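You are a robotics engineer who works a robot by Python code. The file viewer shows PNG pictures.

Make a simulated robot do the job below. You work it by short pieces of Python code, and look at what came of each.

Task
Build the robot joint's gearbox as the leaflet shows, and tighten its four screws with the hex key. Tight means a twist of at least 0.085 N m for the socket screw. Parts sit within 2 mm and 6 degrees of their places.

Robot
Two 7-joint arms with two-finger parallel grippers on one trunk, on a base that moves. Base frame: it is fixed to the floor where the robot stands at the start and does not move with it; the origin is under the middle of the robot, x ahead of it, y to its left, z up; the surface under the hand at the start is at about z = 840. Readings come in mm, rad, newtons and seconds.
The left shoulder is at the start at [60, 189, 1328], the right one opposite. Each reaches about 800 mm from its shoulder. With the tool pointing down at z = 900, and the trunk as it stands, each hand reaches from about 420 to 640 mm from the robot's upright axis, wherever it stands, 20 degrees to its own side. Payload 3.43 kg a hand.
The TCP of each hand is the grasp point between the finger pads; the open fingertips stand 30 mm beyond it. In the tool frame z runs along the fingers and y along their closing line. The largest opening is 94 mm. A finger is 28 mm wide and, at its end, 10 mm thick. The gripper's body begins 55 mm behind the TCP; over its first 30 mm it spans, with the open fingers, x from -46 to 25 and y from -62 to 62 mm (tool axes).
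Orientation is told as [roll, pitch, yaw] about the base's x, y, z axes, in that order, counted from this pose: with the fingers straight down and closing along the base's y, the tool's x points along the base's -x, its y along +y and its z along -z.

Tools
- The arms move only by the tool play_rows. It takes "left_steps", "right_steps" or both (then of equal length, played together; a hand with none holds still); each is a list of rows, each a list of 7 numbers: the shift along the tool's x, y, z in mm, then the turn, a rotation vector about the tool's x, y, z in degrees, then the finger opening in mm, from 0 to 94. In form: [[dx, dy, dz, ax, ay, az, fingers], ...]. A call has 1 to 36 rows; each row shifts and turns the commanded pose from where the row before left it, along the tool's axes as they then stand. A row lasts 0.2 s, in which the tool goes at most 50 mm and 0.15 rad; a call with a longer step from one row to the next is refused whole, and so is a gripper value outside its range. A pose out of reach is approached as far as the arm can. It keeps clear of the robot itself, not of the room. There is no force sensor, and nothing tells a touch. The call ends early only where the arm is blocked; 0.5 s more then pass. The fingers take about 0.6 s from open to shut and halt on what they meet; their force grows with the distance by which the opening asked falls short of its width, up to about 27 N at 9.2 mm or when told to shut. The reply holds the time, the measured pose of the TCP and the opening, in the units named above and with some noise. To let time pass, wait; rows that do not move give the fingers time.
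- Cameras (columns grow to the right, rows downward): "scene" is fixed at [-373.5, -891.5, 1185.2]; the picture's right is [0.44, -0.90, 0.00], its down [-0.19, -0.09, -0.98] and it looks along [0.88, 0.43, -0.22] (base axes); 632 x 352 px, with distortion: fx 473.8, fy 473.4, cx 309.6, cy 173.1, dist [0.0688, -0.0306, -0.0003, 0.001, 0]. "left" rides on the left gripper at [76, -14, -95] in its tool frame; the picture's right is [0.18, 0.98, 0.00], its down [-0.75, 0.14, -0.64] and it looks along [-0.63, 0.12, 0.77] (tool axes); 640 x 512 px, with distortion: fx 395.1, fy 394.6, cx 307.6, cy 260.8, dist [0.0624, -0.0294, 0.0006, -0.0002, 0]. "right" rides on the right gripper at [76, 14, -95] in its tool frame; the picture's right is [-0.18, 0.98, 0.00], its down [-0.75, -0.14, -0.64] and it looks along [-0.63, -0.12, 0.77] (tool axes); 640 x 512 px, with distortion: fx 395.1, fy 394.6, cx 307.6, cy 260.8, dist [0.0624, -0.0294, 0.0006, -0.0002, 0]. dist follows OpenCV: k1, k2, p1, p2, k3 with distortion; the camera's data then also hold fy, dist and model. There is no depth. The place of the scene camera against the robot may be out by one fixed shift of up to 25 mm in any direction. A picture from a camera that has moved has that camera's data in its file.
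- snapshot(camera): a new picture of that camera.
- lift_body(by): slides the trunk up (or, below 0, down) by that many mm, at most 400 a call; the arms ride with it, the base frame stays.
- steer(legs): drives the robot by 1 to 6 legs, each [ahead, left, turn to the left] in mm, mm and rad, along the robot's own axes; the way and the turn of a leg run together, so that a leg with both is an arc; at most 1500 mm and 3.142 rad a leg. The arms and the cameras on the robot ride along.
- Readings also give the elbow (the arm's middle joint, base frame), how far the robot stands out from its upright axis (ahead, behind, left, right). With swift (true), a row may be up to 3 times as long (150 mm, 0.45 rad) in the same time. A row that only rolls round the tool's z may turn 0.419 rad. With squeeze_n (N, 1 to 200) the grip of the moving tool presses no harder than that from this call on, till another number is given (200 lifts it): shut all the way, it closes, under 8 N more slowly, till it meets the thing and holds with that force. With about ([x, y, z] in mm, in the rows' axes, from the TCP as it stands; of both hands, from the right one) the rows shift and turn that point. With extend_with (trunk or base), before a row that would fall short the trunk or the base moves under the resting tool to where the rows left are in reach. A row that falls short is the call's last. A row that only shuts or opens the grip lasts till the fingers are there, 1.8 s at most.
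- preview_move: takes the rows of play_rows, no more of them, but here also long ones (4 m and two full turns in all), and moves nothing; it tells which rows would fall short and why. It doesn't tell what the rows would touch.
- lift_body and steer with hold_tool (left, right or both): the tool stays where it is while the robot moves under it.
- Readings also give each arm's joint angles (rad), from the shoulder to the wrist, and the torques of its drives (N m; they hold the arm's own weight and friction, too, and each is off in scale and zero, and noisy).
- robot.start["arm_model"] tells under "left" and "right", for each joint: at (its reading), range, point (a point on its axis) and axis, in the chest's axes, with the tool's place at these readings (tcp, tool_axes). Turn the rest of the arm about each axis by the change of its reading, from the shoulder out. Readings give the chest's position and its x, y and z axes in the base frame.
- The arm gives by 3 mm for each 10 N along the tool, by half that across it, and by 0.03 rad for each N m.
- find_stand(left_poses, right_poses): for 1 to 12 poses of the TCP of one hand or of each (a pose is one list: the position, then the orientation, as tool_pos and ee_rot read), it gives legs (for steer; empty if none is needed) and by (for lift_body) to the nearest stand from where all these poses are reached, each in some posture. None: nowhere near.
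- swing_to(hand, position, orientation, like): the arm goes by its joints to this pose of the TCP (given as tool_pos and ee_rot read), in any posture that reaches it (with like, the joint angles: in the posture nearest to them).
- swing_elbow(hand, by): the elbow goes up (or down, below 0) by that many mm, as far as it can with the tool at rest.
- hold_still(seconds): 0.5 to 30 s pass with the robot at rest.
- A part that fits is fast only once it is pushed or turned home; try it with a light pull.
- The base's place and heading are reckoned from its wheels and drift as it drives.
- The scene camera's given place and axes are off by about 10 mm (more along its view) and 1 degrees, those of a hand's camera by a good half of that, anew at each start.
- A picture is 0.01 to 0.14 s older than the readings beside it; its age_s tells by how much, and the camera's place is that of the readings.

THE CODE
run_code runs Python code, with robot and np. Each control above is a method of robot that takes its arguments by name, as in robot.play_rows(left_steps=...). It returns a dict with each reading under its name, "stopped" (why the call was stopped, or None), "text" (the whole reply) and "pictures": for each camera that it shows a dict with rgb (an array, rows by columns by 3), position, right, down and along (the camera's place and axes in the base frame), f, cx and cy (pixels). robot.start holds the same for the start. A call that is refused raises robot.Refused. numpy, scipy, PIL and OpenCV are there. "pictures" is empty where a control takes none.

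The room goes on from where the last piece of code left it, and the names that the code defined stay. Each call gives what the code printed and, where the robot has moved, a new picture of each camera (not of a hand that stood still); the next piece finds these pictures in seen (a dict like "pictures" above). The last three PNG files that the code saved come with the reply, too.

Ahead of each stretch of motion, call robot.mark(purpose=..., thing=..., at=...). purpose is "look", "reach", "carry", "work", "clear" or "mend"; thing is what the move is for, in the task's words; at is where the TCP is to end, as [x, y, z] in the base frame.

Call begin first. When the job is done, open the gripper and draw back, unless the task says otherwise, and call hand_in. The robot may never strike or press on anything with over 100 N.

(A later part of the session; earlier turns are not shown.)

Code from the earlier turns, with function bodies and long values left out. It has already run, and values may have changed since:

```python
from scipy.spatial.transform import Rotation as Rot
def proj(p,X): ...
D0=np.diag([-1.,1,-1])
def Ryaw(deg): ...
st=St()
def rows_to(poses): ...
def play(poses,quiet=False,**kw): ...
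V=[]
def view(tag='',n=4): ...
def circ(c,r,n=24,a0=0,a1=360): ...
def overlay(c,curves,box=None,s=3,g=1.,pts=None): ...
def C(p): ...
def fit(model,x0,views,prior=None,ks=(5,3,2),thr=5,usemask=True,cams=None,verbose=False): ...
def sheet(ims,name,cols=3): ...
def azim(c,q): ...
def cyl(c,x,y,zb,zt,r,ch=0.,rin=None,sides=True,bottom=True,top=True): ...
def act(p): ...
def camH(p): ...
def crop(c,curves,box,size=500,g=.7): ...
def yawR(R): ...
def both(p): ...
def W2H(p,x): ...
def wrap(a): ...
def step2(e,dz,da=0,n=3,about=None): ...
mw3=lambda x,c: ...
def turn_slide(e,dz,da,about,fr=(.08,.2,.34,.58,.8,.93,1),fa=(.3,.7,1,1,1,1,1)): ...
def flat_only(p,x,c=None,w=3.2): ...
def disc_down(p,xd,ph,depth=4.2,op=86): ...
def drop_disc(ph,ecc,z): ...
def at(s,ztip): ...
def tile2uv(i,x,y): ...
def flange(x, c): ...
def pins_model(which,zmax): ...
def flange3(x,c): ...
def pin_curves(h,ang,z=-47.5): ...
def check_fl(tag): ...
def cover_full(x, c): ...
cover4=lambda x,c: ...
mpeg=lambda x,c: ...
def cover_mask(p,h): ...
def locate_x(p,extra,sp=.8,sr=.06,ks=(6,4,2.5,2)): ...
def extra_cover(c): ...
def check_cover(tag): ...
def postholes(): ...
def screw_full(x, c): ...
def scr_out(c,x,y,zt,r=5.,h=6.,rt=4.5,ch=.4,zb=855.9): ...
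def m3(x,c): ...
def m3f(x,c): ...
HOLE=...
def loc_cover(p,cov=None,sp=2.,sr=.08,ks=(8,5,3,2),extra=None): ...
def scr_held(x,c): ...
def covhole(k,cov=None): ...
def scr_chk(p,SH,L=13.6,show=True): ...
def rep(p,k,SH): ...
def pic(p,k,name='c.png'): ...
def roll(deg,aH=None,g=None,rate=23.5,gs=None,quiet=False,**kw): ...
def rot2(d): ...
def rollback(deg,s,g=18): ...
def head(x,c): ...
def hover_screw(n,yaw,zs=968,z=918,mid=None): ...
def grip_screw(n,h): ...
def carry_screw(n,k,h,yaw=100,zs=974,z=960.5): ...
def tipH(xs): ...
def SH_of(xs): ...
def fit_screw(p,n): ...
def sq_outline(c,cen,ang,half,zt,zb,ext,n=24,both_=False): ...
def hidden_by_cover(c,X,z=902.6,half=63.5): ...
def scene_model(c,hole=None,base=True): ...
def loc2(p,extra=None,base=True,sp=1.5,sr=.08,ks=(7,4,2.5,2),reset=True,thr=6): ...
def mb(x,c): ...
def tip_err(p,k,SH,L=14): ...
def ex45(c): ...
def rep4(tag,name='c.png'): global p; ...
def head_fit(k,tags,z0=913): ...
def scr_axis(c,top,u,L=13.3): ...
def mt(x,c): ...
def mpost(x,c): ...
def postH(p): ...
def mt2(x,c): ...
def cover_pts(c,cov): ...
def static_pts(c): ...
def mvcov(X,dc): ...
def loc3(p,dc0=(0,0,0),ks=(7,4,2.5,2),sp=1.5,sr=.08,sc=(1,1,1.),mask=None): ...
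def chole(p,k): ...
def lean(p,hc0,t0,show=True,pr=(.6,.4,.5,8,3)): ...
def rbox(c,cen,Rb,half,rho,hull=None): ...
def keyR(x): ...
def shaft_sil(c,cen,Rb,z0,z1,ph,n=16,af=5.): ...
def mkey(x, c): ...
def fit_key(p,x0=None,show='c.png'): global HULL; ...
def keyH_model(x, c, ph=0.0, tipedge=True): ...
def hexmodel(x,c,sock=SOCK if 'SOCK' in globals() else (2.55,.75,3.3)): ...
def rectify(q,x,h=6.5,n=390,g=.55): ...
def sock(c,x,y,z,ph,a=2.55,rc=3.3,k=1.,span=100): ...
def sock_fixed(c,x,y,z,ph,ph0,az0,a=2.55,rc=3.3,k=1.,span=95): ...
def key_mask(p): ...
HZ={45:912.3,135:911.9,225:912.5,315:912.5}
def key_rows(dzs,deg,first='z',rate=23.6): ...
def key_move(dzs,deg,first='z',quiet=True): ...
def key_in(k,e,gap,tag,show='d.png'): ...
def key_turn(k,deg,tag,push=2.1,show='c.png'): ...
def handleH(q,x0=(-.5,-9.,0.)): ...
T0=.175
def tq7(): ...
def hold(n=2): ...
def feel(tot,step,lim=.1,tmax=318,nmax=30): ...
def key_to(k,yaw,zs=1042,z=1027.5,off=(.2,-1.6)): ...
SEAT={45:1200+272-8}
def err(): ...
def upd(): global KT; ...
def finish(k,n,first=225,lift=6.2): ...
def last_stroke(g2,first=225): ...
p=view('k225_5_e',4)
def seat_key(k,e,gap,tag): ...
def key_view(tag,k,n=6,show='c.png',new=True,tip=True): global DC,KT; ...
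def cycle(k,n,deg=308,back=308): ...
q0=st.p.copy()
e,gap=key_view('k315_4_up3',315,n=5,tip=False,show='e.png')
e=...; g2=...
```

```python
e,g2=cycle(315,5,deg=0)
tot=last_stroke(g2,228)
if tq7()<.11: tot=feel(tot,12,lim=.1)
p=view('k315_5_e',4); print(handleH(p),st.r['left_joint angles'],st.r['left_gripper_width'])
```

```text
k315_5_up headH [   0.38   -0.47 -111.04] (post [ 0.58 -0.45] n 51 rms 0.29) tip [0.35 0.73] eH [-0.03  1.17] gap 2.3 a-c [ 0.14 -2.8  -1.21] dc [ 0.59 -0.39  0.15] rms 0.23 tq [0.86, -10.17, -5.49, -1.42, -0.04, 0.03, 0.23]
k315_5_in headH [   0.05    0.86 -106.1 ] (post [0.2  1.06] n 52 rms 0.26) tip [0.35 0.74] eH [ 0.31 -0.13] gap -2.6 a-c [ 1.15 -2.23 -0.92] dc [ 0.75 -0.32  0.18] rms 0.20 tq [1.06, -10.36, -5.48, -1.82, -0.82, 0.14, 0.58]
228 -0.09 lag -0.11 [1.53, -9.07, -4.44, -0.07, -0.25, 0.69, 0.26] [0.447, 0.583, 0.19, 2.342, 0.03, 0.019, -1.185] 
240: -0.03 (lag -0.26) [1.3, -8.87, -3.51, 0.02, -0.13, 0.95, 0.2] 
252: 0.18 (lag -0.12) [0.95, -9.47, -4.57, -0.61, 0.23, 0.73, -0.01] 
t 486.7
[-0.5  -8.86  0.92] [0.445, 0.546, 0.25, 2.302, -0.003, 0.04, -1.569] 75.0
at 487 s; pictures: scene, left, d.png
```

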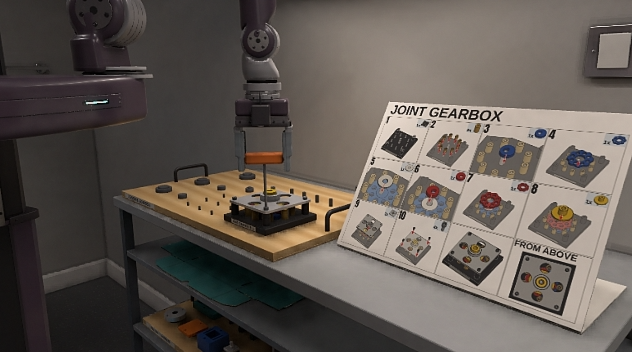

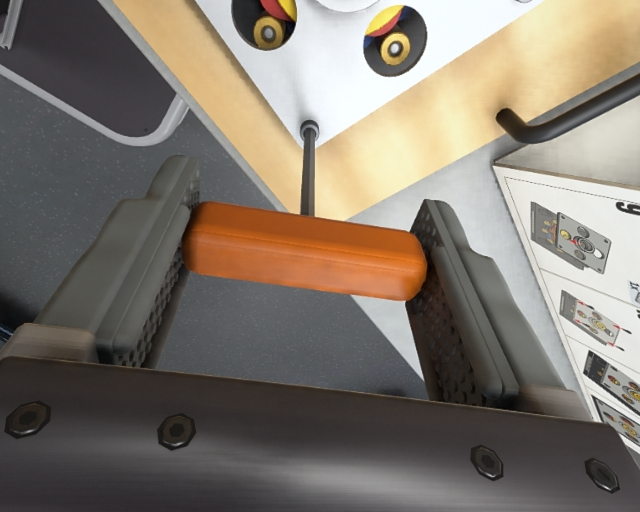

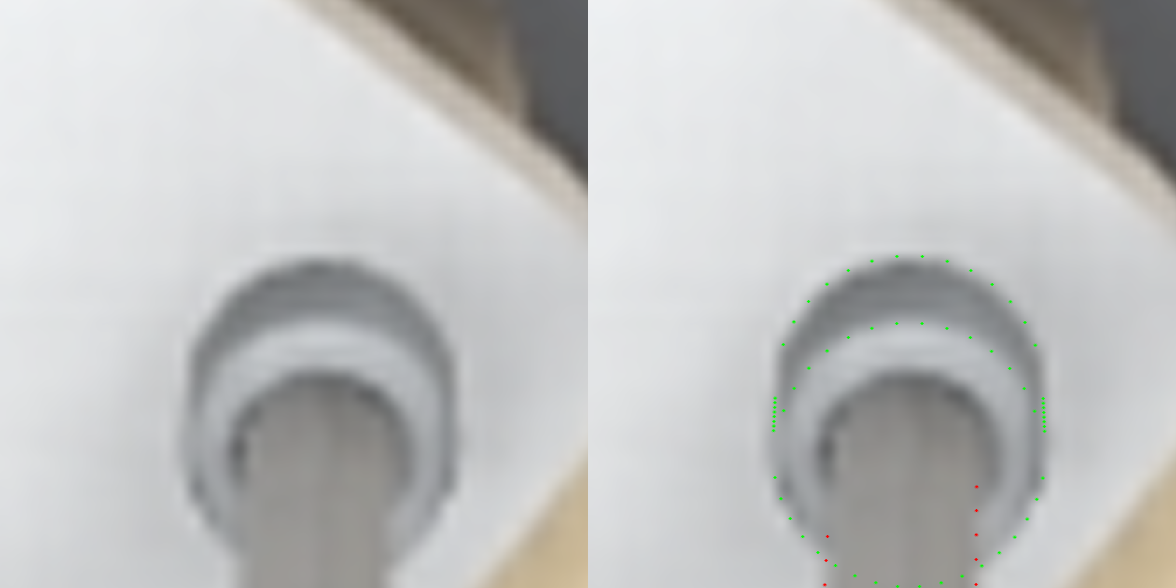

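```python
def twist():
    t=st.r['left_joint torques']; return min(T0-t[6],-((t[6]-T0)+.52*(t[4]+.07))/1.52+.03)
def feel(tot,step,lim=.1,tmax=318,nmax=30):
    for i in range(nmax):
        if tot+step>tmax: break
        r=robot.play_rows(left_steps=[[0,0,0,0,0,float(step),0.],[0,0,0,0,0,0,0.]]); st.r=r; st.R=Rot.from_euler('z',-step,degrees=True).as_matrix()@st.R
        tot+=step; lag=wrap(np.degrees(r['left_ee_rot'][2])-yawR(st.R)); print('%d: %.2f / %.2f (lag %.2f)'%(tot,tq7(),twist(),lag),r['left_joint torques'],r['stopped'] or '')
        if twist()>lim or r['stopped'] or lag>.6: break
    print('t',st.r['clock']); return tot
tot=feel(tot,10,lim=.15)
print(hold(2))
p=view('k315_5_e2',4); print(handleH(p),st.r['left_gripper_width']); key_mask(p); loc3(p,(.55,-.4,.1)); print(act(p)[0])
```

```text
262: -0.16 / -0.16 (lag -0.08) [0.39, -8.7, -4.19, -0.3, -0.65, 0.75, 0.33] 
272: 0.03 / 0.03 (lag 0.46) [0.93, -7.85, -2.97, 0.53, -0.68, 1.22, 0.14] 
282: 0.42 / 0.38 (lag 0.42) [0.92, -9.55, -4.39, -0.5, -0.27, 0.65, -0.25] 
t 488.6
[1.15, -9.56, -4.57, -0.77, -0.26, 0.52, -0.17] lag 0.19 -1.972
[0.52, -8.85, -4.27, -0.58, -0.41, 0.41, 0.06] lag 0.19 -1.977
0.22999999999999998
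[-0.5  -8.86  0.71] 75.0
[ 385.94 -434.66 1013.21]
at 490 s; pictures: scene, left
```

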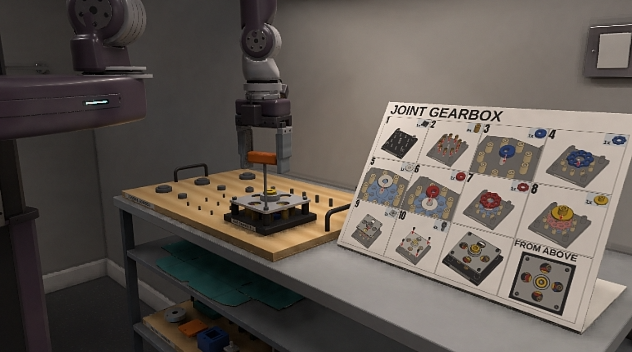

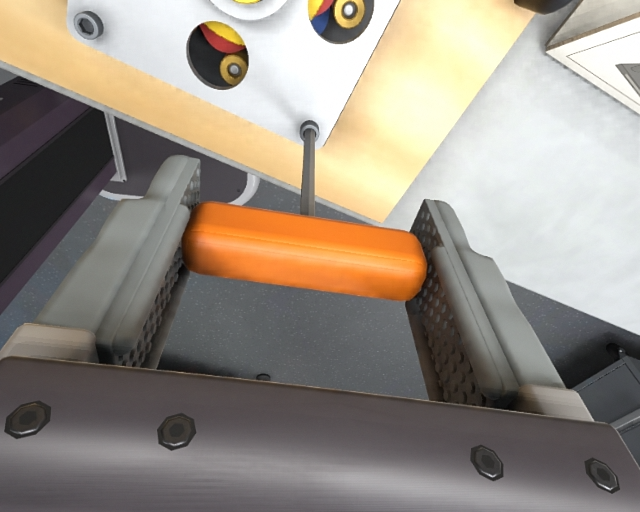

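```python
SEAT[315]=1200+268-8; HZ[315]=908.3; HZ[135]=911.57
key_to(135,100,z=1026.5,off=(1.,-1.8))
e,gap=key_view('key_135',135,n=8)
```

```text
38 8.114035087719333
every row is in reach
t 498.3 cmd [ 518.11 -371.12 1026.5 ] [  0.   0. 100.] meas [520.7, -372.5, 1025.6] [ 0.   -0.06 99.69] w 75.0  
[0.948, 0.539, 0.248, 2.159, -0.007, 0.197, 2.388] [5.411, -0.524]
key_135 headH [   0.2     1.44 -113.57] (post [0.37 1.3 ] n 51 rms 0.25) tip [1.43 0.8 ] eH [ 0.15 -0.7 ] gap 4.9 a-c [ 1.62 -2.07 -1.36] dc [ 0.32 -0.52  0.15] rms 0.22 tq [0.56, -10.67, -6.14, -2.11, -0.07, 0.07, 0.15]
at 498 s; pictures: scene, left, c.png
```

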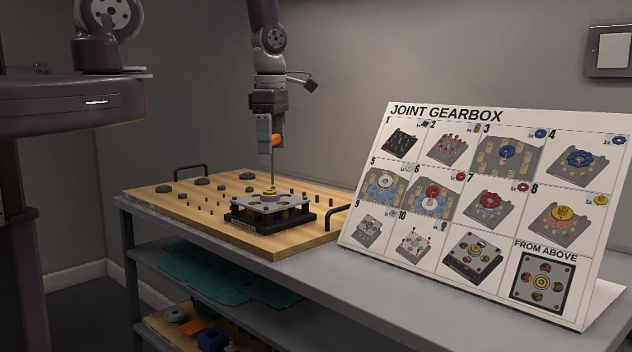

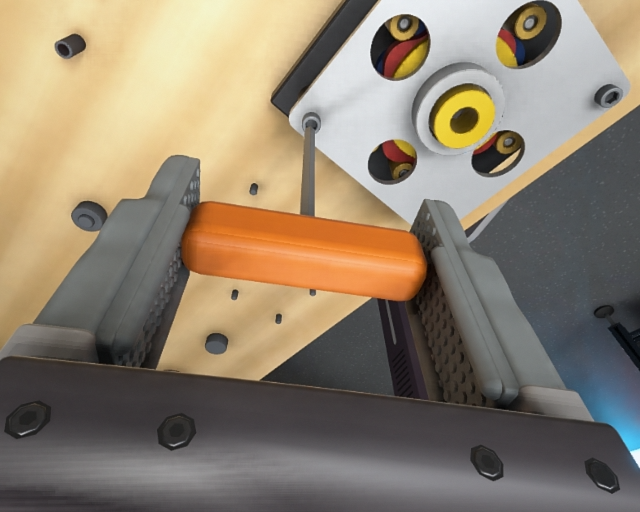

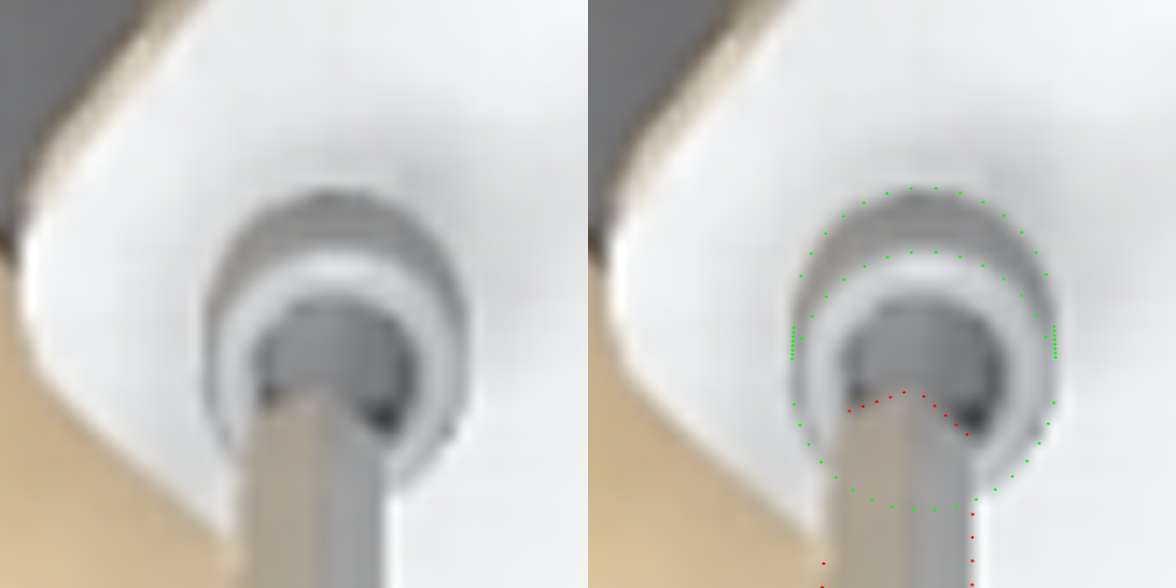

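```python
KT=np.array([1.38,.8,-108.7])
x=fit(head,[*HOLE[315],908.8],[p],prior=[.15,.15,3],ks=(4,2.5,1.5),thr=3); print('S3 head',x,fit.sd,fit.rms)
step2(.7*err(),gap-1.5)
e,gap=key_view('key_135b',135,tip=False,show='e.png')
assert np.linalg.norm(e)<1.2
e,g2=seat_key(135,e,gap,'k135_1')
robot.mark(purpose='work',thing='screw 1',at=[st.p[0],st.p[1],st.p[2]-3])
e,gap=key_turn(135,308,'k135_1',push=3.6+g2+1.3)
print(st.r['left_joint angles'],st.r['left_gripper_width'],handleH(p))
```

```text
S3 head [ 385.37 -435.24  908.81] [0.15 0.03 0.2 ] 0.21465278962008597
key_135b headH [   1.42    0.4  -111.05] (post [1.5  0.39] n 52 rms 0.28) tip [1.38 0.8 ] eH [-0.04  0.4 ] gap 2.3 a-c [ 1.18 -2.42 -0.52] dc [ 0.35 -0.42  0.12] rms 0.22 tq [0.15, -10.25, -6.05, -2.45, -0.13, 0.02, 0.2]
k135_1_in headH [   0.94    0.61 -105.57] (post [1.05 0.63] n 52 rms 0.18) tip [1.38 0.82] eH [0.44 0.2 ] gap -3.1 a-c [ 1.23 -1.84 -0.75] dc [ 0.43 -0.46  0.16] rms 0.22 tq [0.16, -10.65, -6.21, -2.09, -0.08, 0.25, 0.17]
k135_1_end headH [   0.92    0.7  -104.21] (post [1.15 0.54] n 48 rms 0.27) tip [1.38 0.85] eH [0.46 0.12] gap -4.5 a-c [ 1.33 -1.55 -1.17] dc [ 0.82 -0.41  0.04] rms 0.31 tq [0.55, -10.86, -6.78, -2.58, 0.03, -0.04, 0.08]
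TCP z 1014.94  head by key 909.34  head by count 910.74 yaw [  0.     0.11 151.83]
[0.946, 0.579, 0.234, 2.164, 0.002, 0.162, -2.993] 75.0 [-0.5  -8.91  0.89]
at 504 s; pictures: scene, left, e.png, d.png, c.png
```

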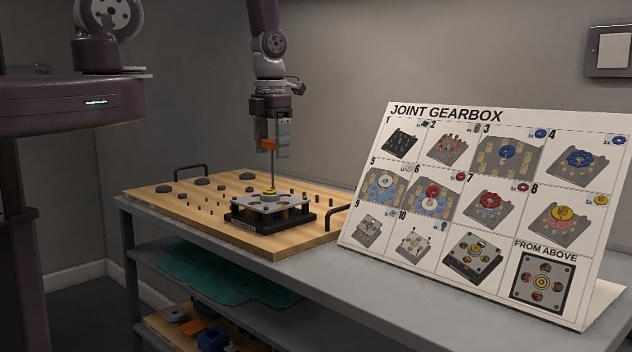

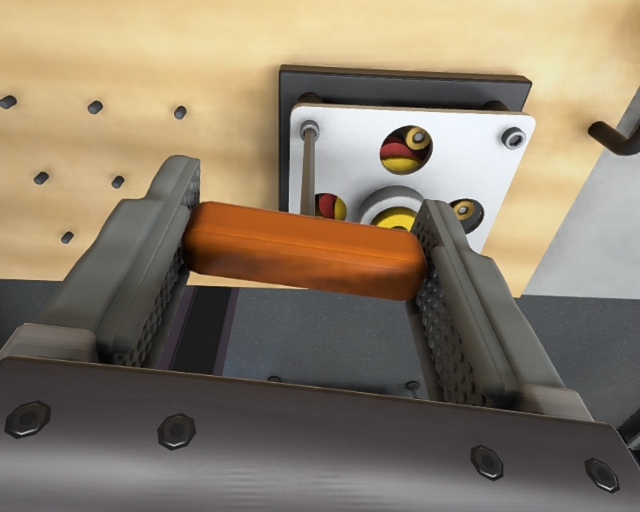

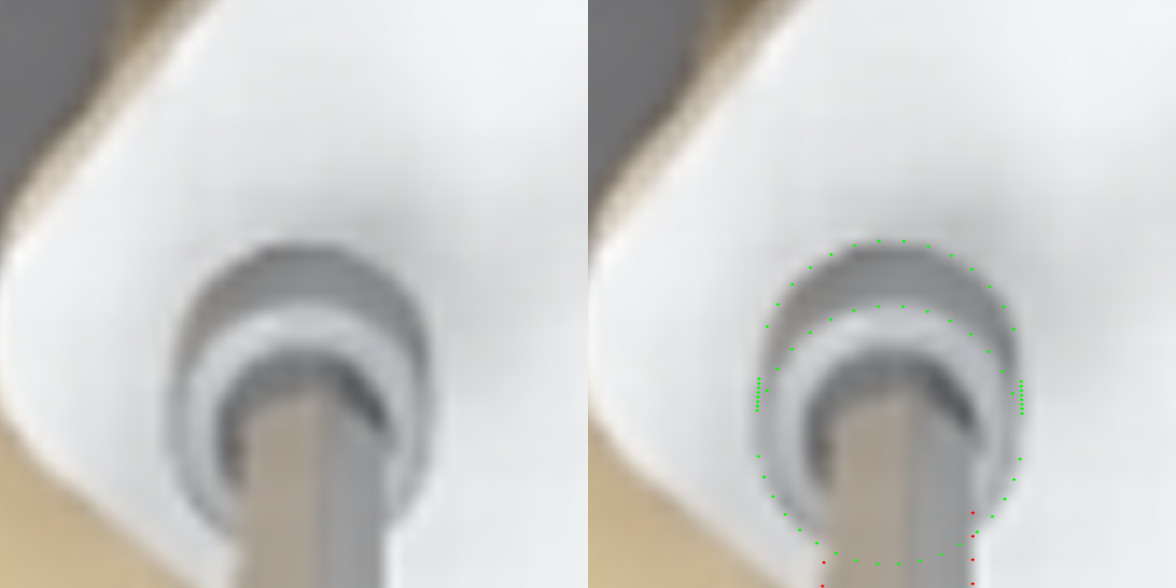

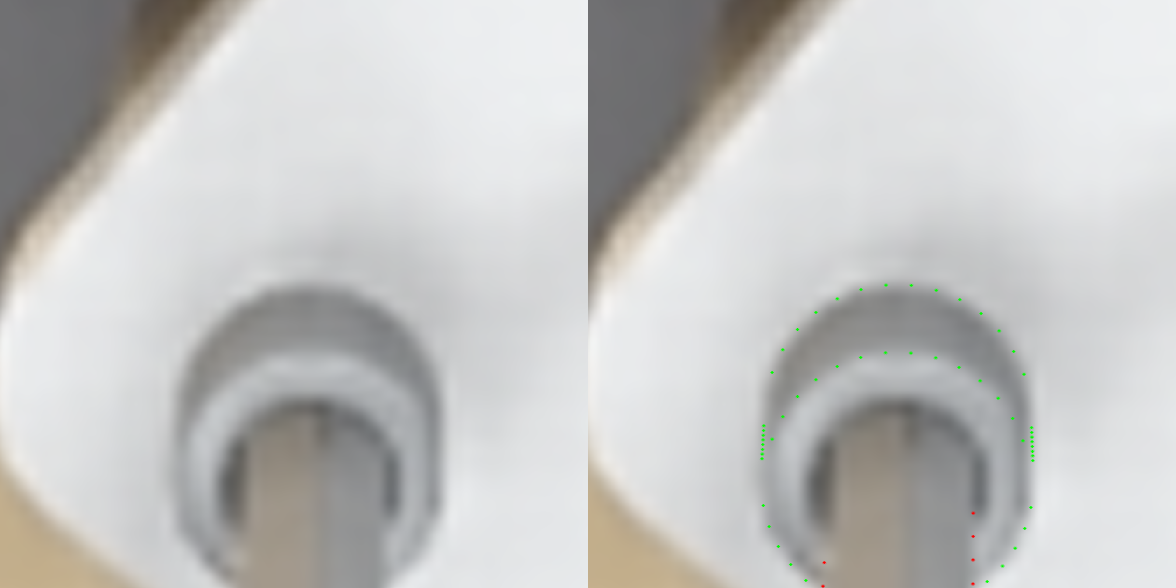

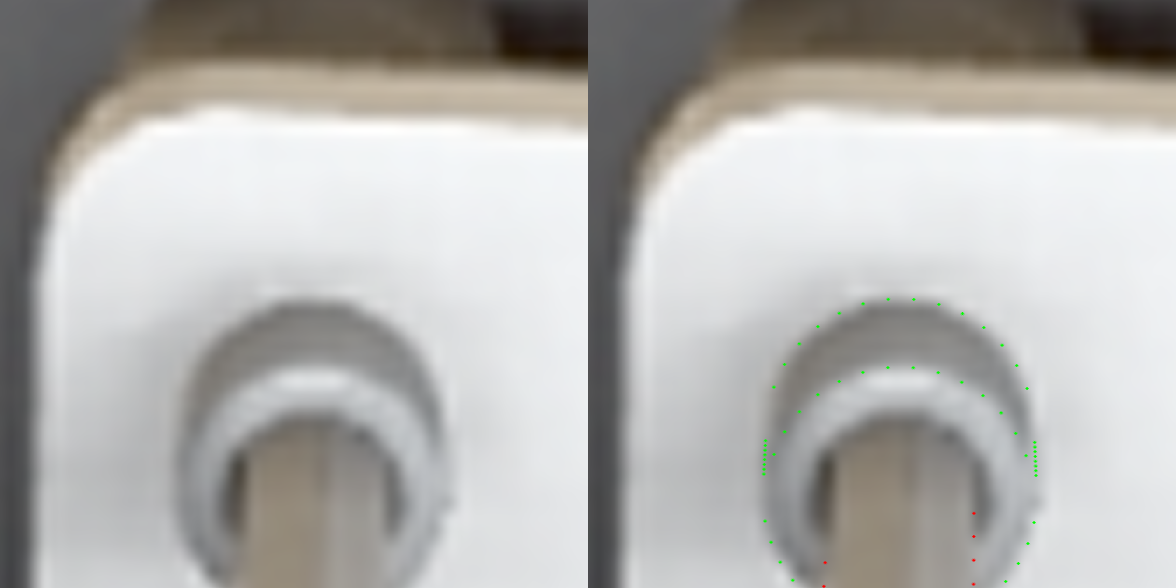

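```python
for q in V:
    if q['tag'] in('key_315','key_315b','k315_2_up','k315_4_up','k45_2_end','k45_3_end','k225_1_end','k315_1_end','k315_4_end','k135_1_end','key_135','key_135b') and 'dc' in q:
        o=[]
        for k in HOLE:
            u=proj(C(q),np.array([[*HOLE[k],910.]]))[0]
            if not(15<u[0]<625 and 15<u[1]<190 and abs(u[0]-308)>100): continue
            best=None
            for z0 in(908.8,911.8):
                x=fit(head,[*HOLE[k],z0],[q],prior=[.1,.1,3],ks=(3,2,1.5),thr=3)
                if best is None or fit.rms<best[1]: best=(x,fit.rms)
            o.append('%d: z %.2f (rms %.2f)'%(k,best[0][2],best[1]))
        print(q['tag'],o)
```

```text
k45_2_end ['135: z 911.30 (rms 0.27)']
k45_3_end ['135: z 910.78 (rms 0.25)']
k225_1_end ['315: z 911.70 (rms 0.57)']
key_315 ['135: z 911.63 (rms 0.23)']
key_315b ['135: z 911.57 (rms 0.24)']
k315_1_end ['225: z 909.42 (rms 0.21)']
k315_2_up ['135: z 911.57 (rms 0.25)']
k315_4_up ['135: z 911.71 (rms 0.28)']
k315_4_end ['225: z 909.03 (rms 0.22)']
key_135 ['315: z 908.83 (rms 0.22)']
key_135b ['315: z 908.82 (rms 0.20)']
k135_1_end ['45: z 908.22 (rms 0.20)']
at 504 s; pictures: none, as the robot has not moved
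```

```python
def cycle(k,n,deg=308,back=308):
    lift=float(np.clip((act(p)[0]-st.p)[2]+7.4,5.8,8.)); key_move([-lift/2]*2,-back)
    e,gap=key_view('k%d_%d_up'%(k,n),k,n=5,tip=False,show=None)
    assert np.linalg.norm(e)<1.7 and gap>-.3,'off'
    e,g2=seat_key(k,e,gap+.4,'k%d_%d'%(k,n))
    if deg: return key_turn(k,deg,'k%d_%d'%(k,n),push=max(.6,4.+g2+1.1))
    return e,g2
KT=np.array([1.2,.83,-108.7])
for n in(2,3):
    cycle(135,n); print(handleH(p),st.r['left_gripper_width'],'twist %.2f'%twist())
    assert abs(handleH(p)[2])<3
```

```text
k135_2_up headH [   1.3     0.62 -111.59] (post [1.4  0.66] n 51 rms 0.25) tip [1.2  0.81] eH [-0.1   0.21] gap 2.9 a-c [ 1.05 -2.54 -0.02] dc [ 0.57 -0.76  0.43] rms 0.23 tq [0.71, -10.51, -6.11, -2.4, -0.04, 0.11, 0.16]
k135_2_in headH [   1.08    0.79 -105.08] (post [1.21 0.75] n 44 rms 0.27) tip [1.2  0.82] eH [0.12 0.02] gap -3.6 a-c [ 0.92 -2.29 -0.35] dc [ 0.3  -0.35  0.01] rms 0.23 tq [0.29, -10.13, -6.42, -2.41, 0.01, -0.01, 0.19]
k135_2_end headH [   0.9     0.89 -104.34] (post [0.99 0.58] n 45 rms 0.29) tip [1.2  0.88] eH [ 0.3  -0.07] gap -4.4 a-c [ 0.95 -1.19 -0.43] dc [ 0.73 -0.5   0.08] rms 0.31 tq [1.61, -9.99, -4.89, -1.17, 0.37, 0.29, -0.22]
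TCP z 1014.25  head by key 908.65  head by count 909.90 yaw [ -0.06   0.11 151.89]
[-0.5  -8.9   0.86] 75.0 twist 0.14
k135_3_up headH [   1.05    0.35 -110.63] (post [1.39 0.24] n 52 rms 0.28) tip [1.2  0.95] eH [0.15 0.53] gap 1.9 a-c [ 0.97 -2.63 -1.13] dc [ 0.62 -1.25  0.66] rms 0.26 tq [0.2, -10.55, -5.97, -2.22, -0.12, 0.08, 0.2]
k135_3_in headH [   1.      0.83 -106.08] (post [1.14 0.75] n 51 rms 0.27) tip [1.2  0.94] eH [0.2  0.13] gap -2.6 a-c [ 0.64 -2.3  -0.44] dc [ 0.32 -0.52  0.14] rms 0.23 tq [0.28, -11.06, -6.74, -2.96, 0.0, -0.22, 0.21]
k135_3_end headH [   0.73    1.16 -103.85] (post [1.  1.2] n 45 rms 0.28) tip [1.2  1.25] eH [ 0.47 -0.21] gap -4.8 a-c [ 1.33 -1.77 -1.02] dc [ 0.92 -0.34  0.11] rms 0.26 tq [0.15, -11.42, -6.58, -2.82, -0.39, -0.68, 0.39]
TCP z 1012.92  head by key 907.32  head by count 909.07 yaw [ -0.29  -0.17 151.83]
[-0.5  -8.87  0.85] 75.0 twist -0.22
at 520 s; pictures: scene, d.png, c.png
```

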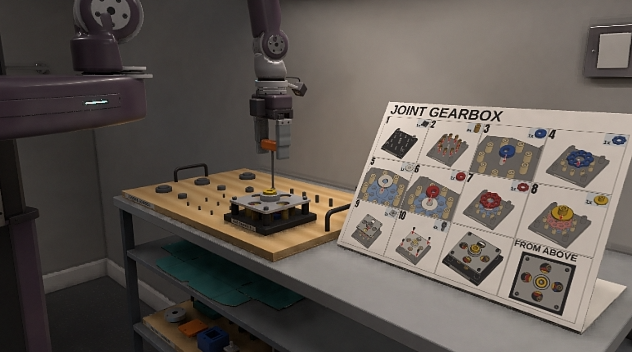

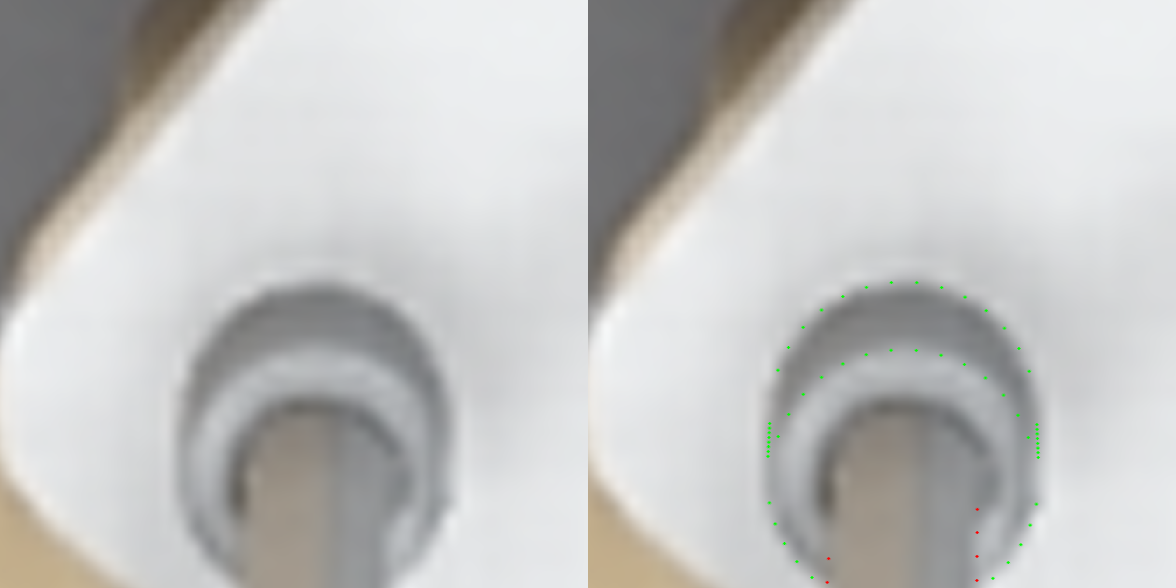

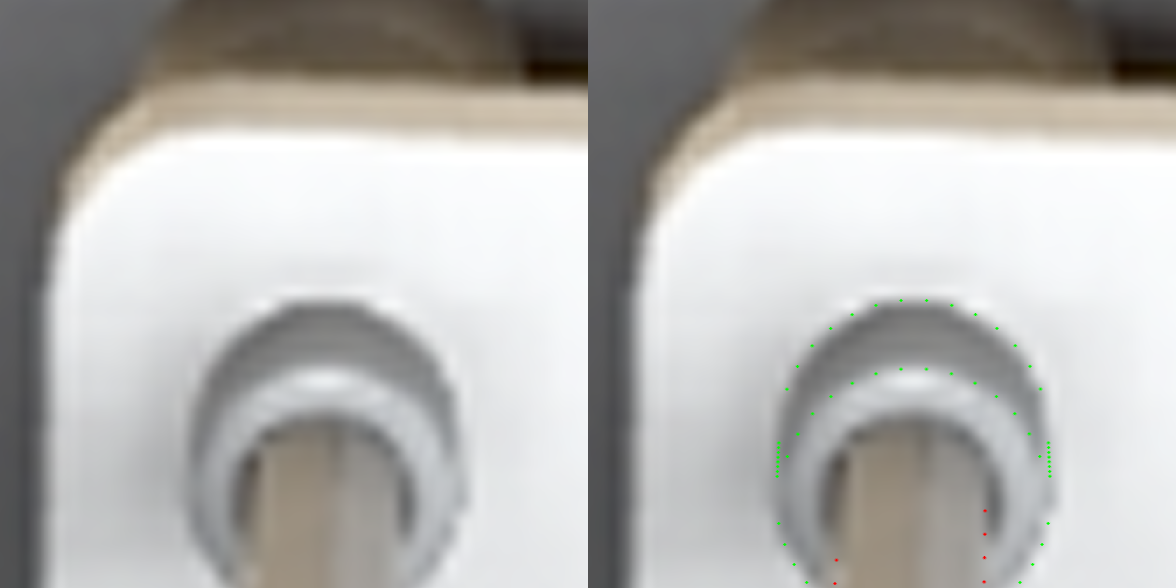

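```python
KT=np.array([1.1,1.1,-108.7])
e,g2=cycle(135,4,deg=0)
tot=last_stroke(g2+.3,70)
if twist()<.1: tot=feel(tot,16,lim=.1)
p=view('k135_4_e',4); print(handleH(p),st.r['left_joint angles'],st.r['left_gripper_width'])
```

```text
k135_4_up headH [   1.35    0.47 -110.72] (post [1.52 0.34] n 51 rms 0.29) tip [1.1  1.29] eH [-0.25  0.63] gap 2.0 a-c [ 0.4  -2.43 -0.54] dc [ 0.5  -1.03  0.56] rms 0.24 tq [0.09, -10.85, -6.15, -2.28, -0.13, 0.11, 0.19]
k135_4_in headH [   0.93    1.01 -105.49] (post [1.08 1.  ] n 49 rms 0.26) tip [1.1  1.29] eH [0.17 0.29] gap -3.2 a-c [ 0.42 -2.35 -0.45] dc [ 0.36 -0.42  0.07] rms 0.23 tq [0.25, -10.54, -6.17, -2.14, -0.11, 0.19, 0.23]
70 -0.06 lag -0.44 [0.15, -10.31, -6.59, -2.71, -0.16, -0.29, 0.23] [0.939, 0.581, 0.246, 2.152, -0.014, 0.161, 1.178] 
86: 0.08 / 0.03 (lag -0.25) [0.67, -10.75, -5.77, -1.95, 0.09, -0.21, 0.09] 
102: -0.11 / -0.11 (lag -0.12) [0.42, -10.7, -6.34, -3.16, -0.27, -0.57, 0.28] 
118: 0.20 / 0.09 (lag -0.51) [0.55, -10.63, -6.6, -2.71, 0.14, -0.57, -0.03] 
134: -0.49 / -0.49 (lag -0.26) [-0.36, -10.43, -6.39, -2.56, -0.65, -0.7, 0.66] 
150: -0.02 / -0.02 (lag -0.19) [0.39, -10.69, -6.82, -3.2, -0.1, -0.48, 0.19] 
166: -0.06 / -0.06 (lag -0.00) [0.38, -10.6, -6.75, -3.25, -0.02, -0.58, 0.23] 
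182: -0.03 / -0.03 (lag -0.39) [0.01, -11.19, -6.56, -3.14, -0.04, -0.85, 0.2] 
198: -0.03 / -0.03 (lag -0.03) [0.34, -10.84, -6.91, -3.21, -0.08, -0.58, 0.2] 
214: 0.05 / 0.04 (lag -0.53) [0.67, -11.57, -7.37, -3.46, 0.0, -0.66, 0.12] 
230: 0.17 / 0.06 (lag -0.41) [0.64, -11.3, -6.98, -3.06, 0.17, -0.78, 0.0] 
246: 0.07 / 0.07 (lag -0.16) [0.51, -11.44, -6.68, -3.13, -0.04, -0.85, 0.1] 
262: 0.09 / 0.05 (lag -0.03) [-0.13, -10.93, -6.86, -3.31, 0.06, -0.81, 0.08] 
278: 0.28 / 0.26 (lag 0.44) [0.51, -10.92, -7.21, -3.68, -0.21, -0.89, -0.1] 
t 535.8
[-0.5  -9.26  0.78] [0.941, 0.604, 0.211, 2.162, -0.023, 0.176, -2.429] 75.0
at 536 s; pictures: scene, left, d.png
```

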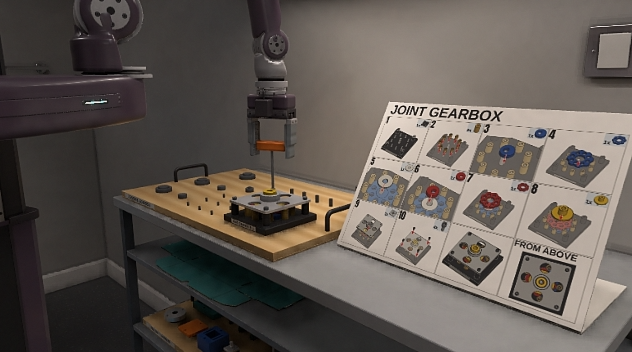

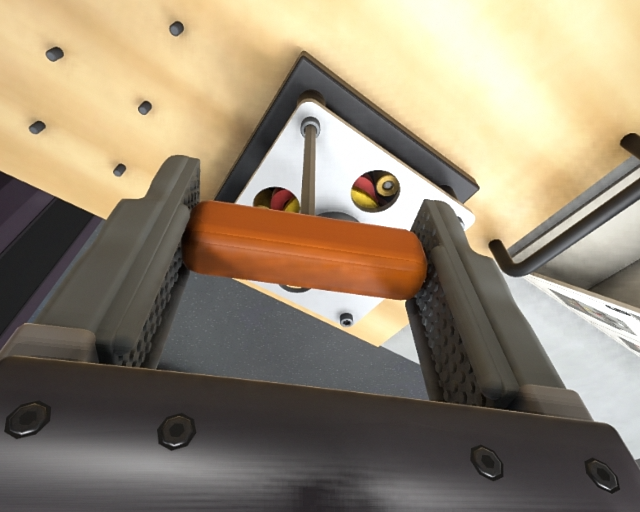

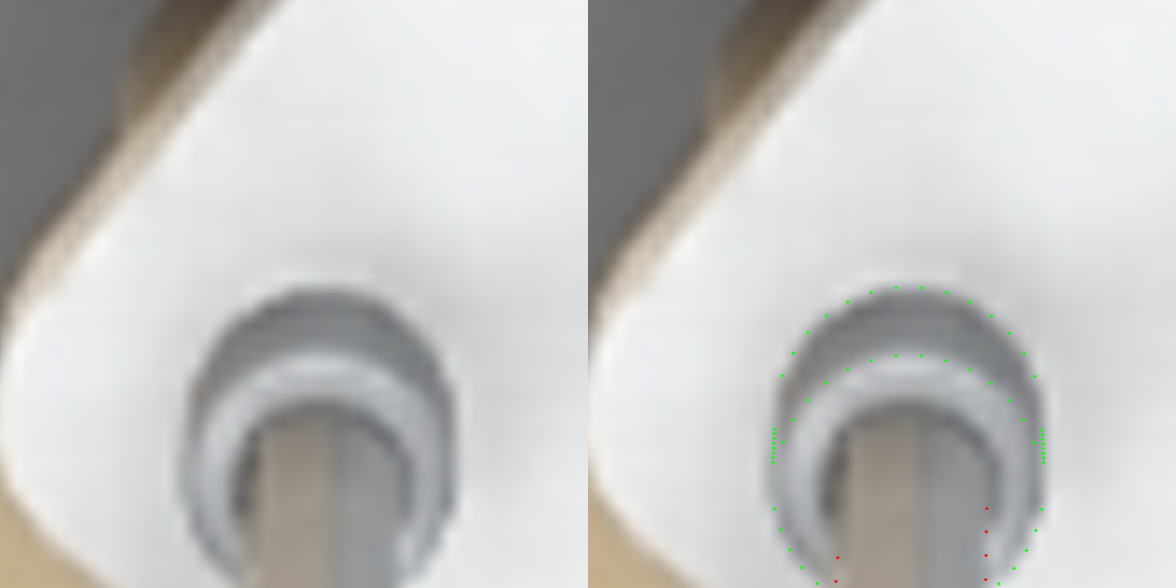

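```python
print(hold(2))
key_mask(p); loc3(p,(.55,-.4,.1)); print(act(p)[0],p['dc'],act(p)[0]-st.p,yawR(st.R))
```

```text
[0.38, -11.37, -7.08, -3.42, 0.01, -0.89, -0.12] lag 0.38 -2.435
[0.32, -11.46, -7.14, -3.57, 0.01, -0.78, -0.11] lag 0.38 -2.438
0.29
[ 518.68 -374.06 1013.04] [ 0.62 -0.66 -0.07] [ 0.41 -1.55 -0.08] -177.99999999999997
at 537 s; pictures: scene
```

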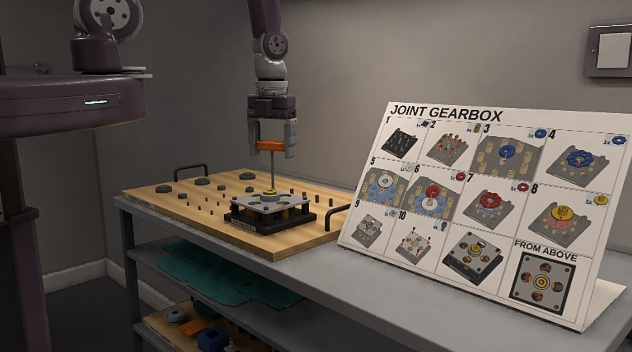

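```python
robot.mark(purpose='work',thing='screw 1',at=[float(v) for v in st.p])
for a in(-4,-4):
    r=robot.play_rows(left_steps=[[0,0,0,0,0,float(a),0.],[0,0,0,0,0,0,0.],[0,0,0,0,0,0,0.]]); st.r=r; st.R=Rot.from_euler('z',-a,degrees=True).as_matrix()@st.R
    print('%.2f'%tq7(),'lag %.2f'%wrap(np.degrees(r['left_ee_rot'][2])-yawR(st.R)),r['left_joint torques'])
    if tq7()<-.1: break
qa=p; p=view('k135_eased',8)
sheet([crop(camH(q),[],(293,112,325,144),700,.6) for q in(qa,p)],'c.png',2)
```

```text
0.07 lag -0.41 [0.01, -10.8, -6.98, -3.45, 0.14, -0.87, 0.1]
-0.03 lag -0.28 [-0.02, -11.41, -6.55, -3.16, 0.02, -0.81, 0.2]
at 538 s; pictures: scene, left, c.png
```

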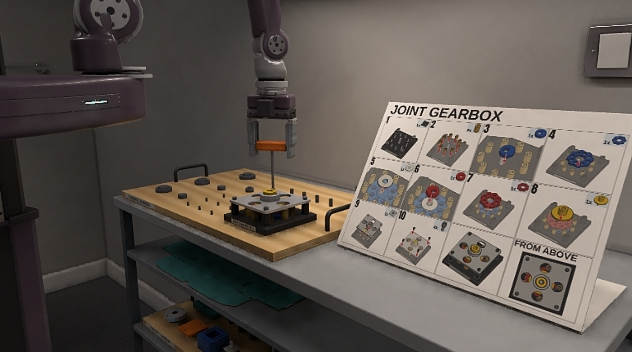

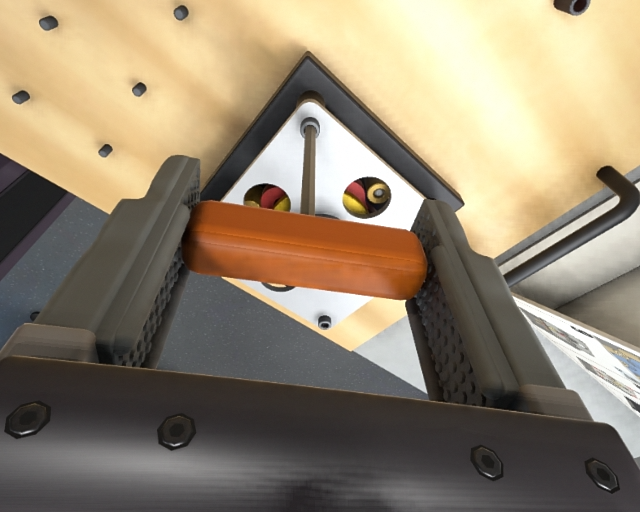

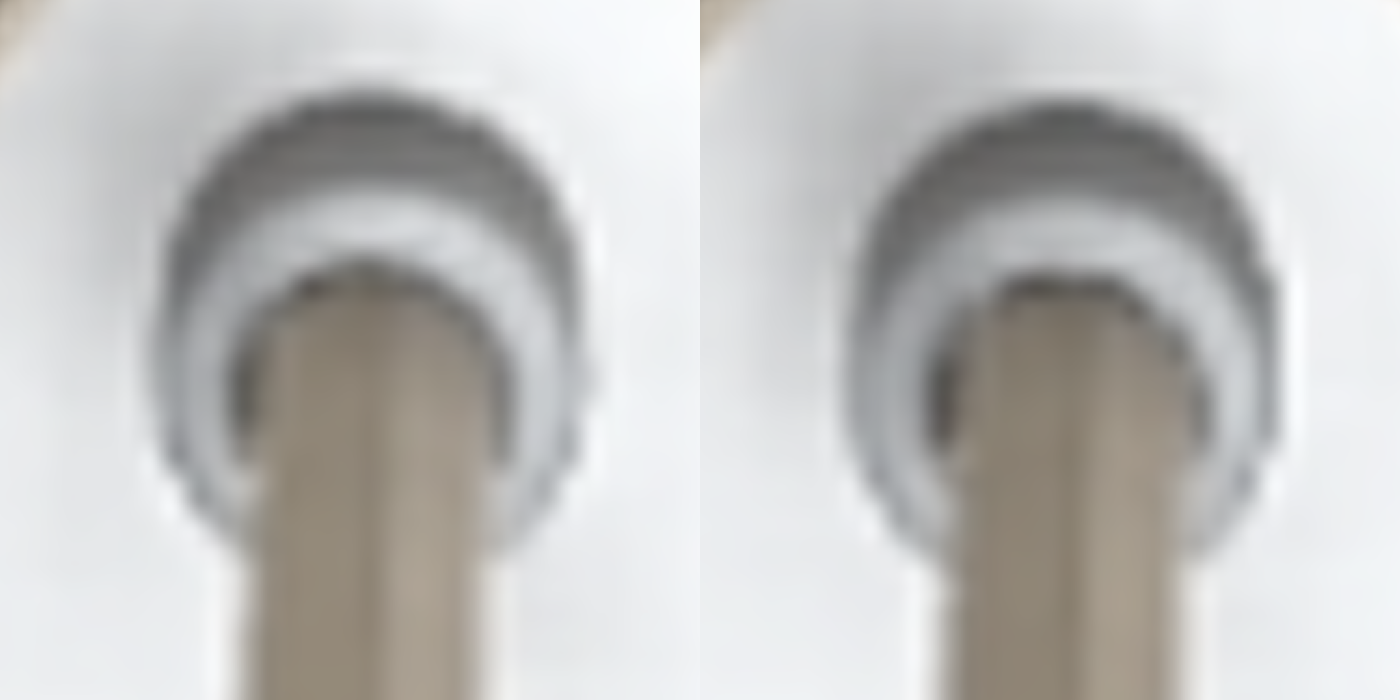

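```python
HOLD=np.array([664.2,-522.75]); R=Ryaw(-20); t=HOLD-(R@D0@[.8,1.1,0])[:2]-[-.3,-1.3]; q0=st.p.copy(); y0=yawR(st.R)
robot.mark(purpose='carry',thing='hex key',at=[t[0],t[1],965])
ps=[(q0+[0,0,3],st.R,0),(q0+[0,0,8],st.R,0)]
n=20; w=np.ones(n); w[0]=.6; w[-1]=.4; w[-2]=.8; f=np.cumsum(w)/w.sum(); sm=lambda u:(lambda v:v*v*(3-2*v))(np.clip(u,0,1))
for u in f: ps.append((np.r_[q0[:2]+(t-q0[:2])*sm((u-.04)/.88),q0[2]+8+10*np.sin(np.pi/2*min(1,u/.2))-(q0[2]+18-1013.5)*sm((u-.7)/.3)],Ryaw(y0+(-20-y0)*u),0))
txt=robot.preview_move(left_steps=rows_to(ps))['text']; print(txt,np.abs(np.array(rows_to(ps))[:,5]).max()); assert txt.startswith('every row')
play(ps)
def mhold(x,c):
    a=azim(c,x[:2]); return cyl(c,x[0],x[1],x[2]-39.6,x[2],7.13,top=False)+[circ((x[0],x[1],x[2]),7.13,20,a-110,a+110)]
def hold_view(tag,tip=True,show='c.png'):
    global p,KT
    p=view(tag,6); p['d']=np.r_[both(p),0,0,0]; key_mask(p); cH=camH(p)
    h0=W2H(p,[*HOLD,895.5,0])[:3]
    hx=fit(mhold,h0,[p],prior=[3,3,.3],cams=[cH],ks=(7,4,2),thr=3); X1=fit.pts[0]; hr=fit.rms
    kx=fit(lambda x,c:keyH_model(x,c,tipedge=tip),[*KT,-.3,0.,4.78],[p],prior=[1.5 if tip else .01,1,.01,.01,.5,.02],cams=[cH],ks=(3.5,2,1.5),usemask=False,thr=3)
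    KT=np.array([kx[0],kx[1],KT[2]]); eH=KT[:2]-hx[:2]
    print(tag,'holder',hx,'rms %.2f'%hr,'tip',KT,'top y %.2f'%kx[4],'eH',eH,'gap %.1f'%(KT[2]-hx[2]),'a-c',act(p)[0]-st.p,st.r['left_joint torques'],handleH(p))
    bx=(275,80,345,150); sheet([overlay(cH,[],bx,9,.6),overlay(cH,[X1,(fit.pts[0],(255,0,0))],bx,9,.6)],show,2)
    return (act(p)[1]@D0@np.r_[eH,0])[:2],KT[2]-hx[2]
KT=np.array([.8,1.1,-108.3])
e,gap=hold_view('key_back')
```

```text
every row is in reach 7.978723404255349
t 543.2 cmd [ 663.37 -522.21 1013.5 ] [  0.   0. -20.] meas [665.4, -523.8, 1012.3] [  0.     0.11 -20.34] w 75.0  
key_back holder [  -0.29    1.19 -116.98] rms 0.27 tip [  -0.39    0.85 -108.3 ] top y -0.40 eH [-0.1  -0.34] gap 8.7 a-c [ 0.9  -1.29 -0.93] [0.4, -16.52, -9.24, -4.62, -0.07, 0.17, 0.15] [-0.5  -9.26  0.96]
at 543 s; pictures: scene, left, c.png
```

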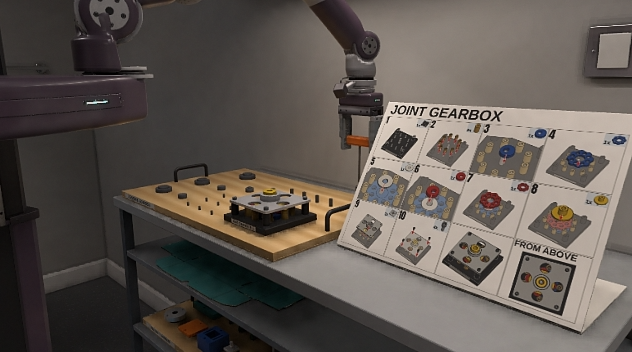

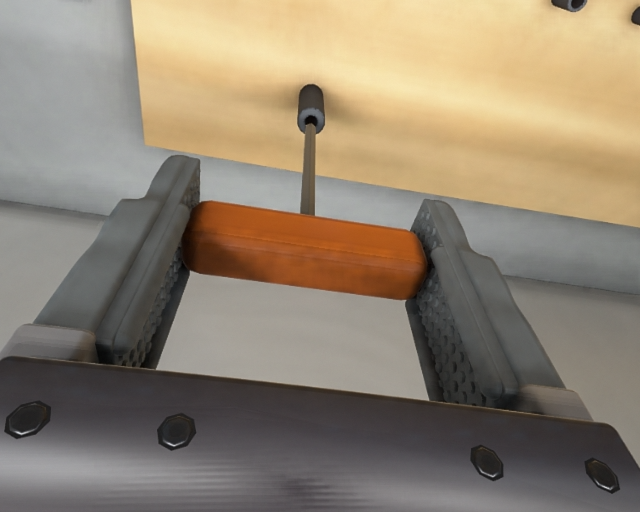

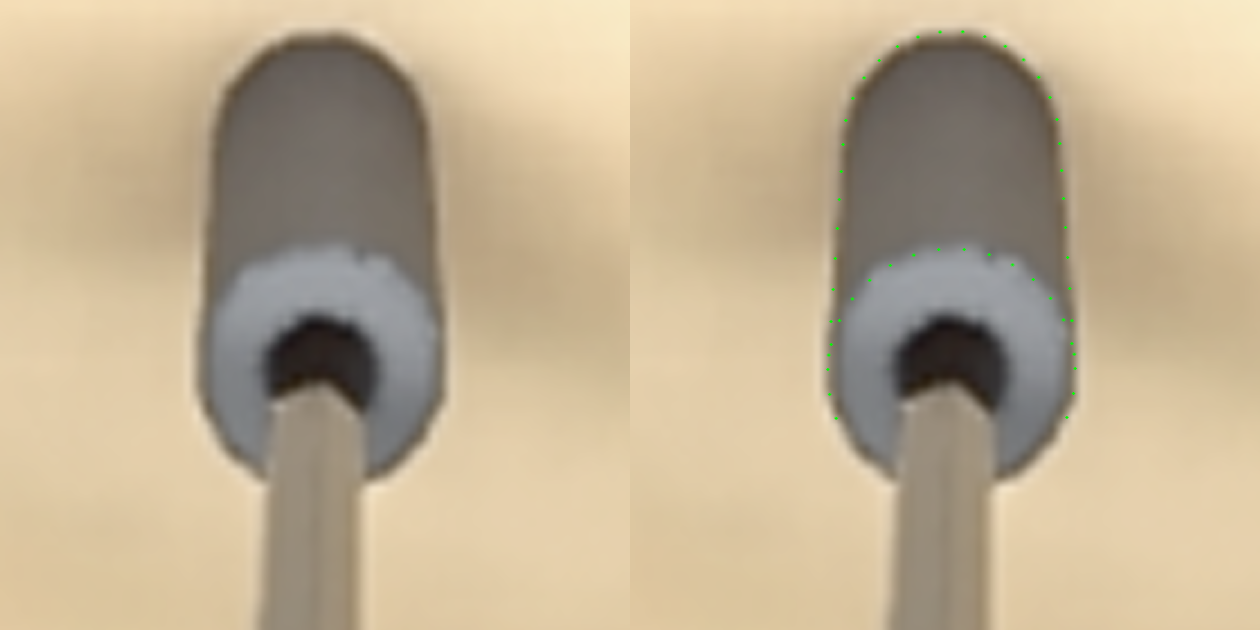

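```python
step2(.6*e,6.5)
e,gap=hold_view('key_back2',tip=False)
if np.linalg.norm(e)<1.1:
    step2(.6*e,gap+3.,n=3)
    e,gap=hold_view('key_back3',tip=False,show='d.png')
```

```text
key_back2 holder [   0.36    1.18 -111.54] rms 0.28 tip [  -0.39    0.83 -108.3 ] top y -0.38 eH [-0.75 -0.35] gap 3.2 a-c [-0.85 -1.03  0.16] [0.38, -16.29, -9.25, -4.55, -0.05, 0.18, 0.21] [-0.5  -9.27  0.96]
key_back3 holder [  -0.3     1.02 -104.7 ] rms 0.29 tip [  -0.39    0.9  -108.3 ] top y -0.41 eH [-0.09 -0.12] gap -3.6 a-c [-0.15 -2.32 -0.53] [-0.43, -16.76, -9.01, -4.24, 0.2, 0.16, 0.18] [-0.5  -9.25  0.96]
at 546 s; pictures: scene, left, c.png, d.png
```

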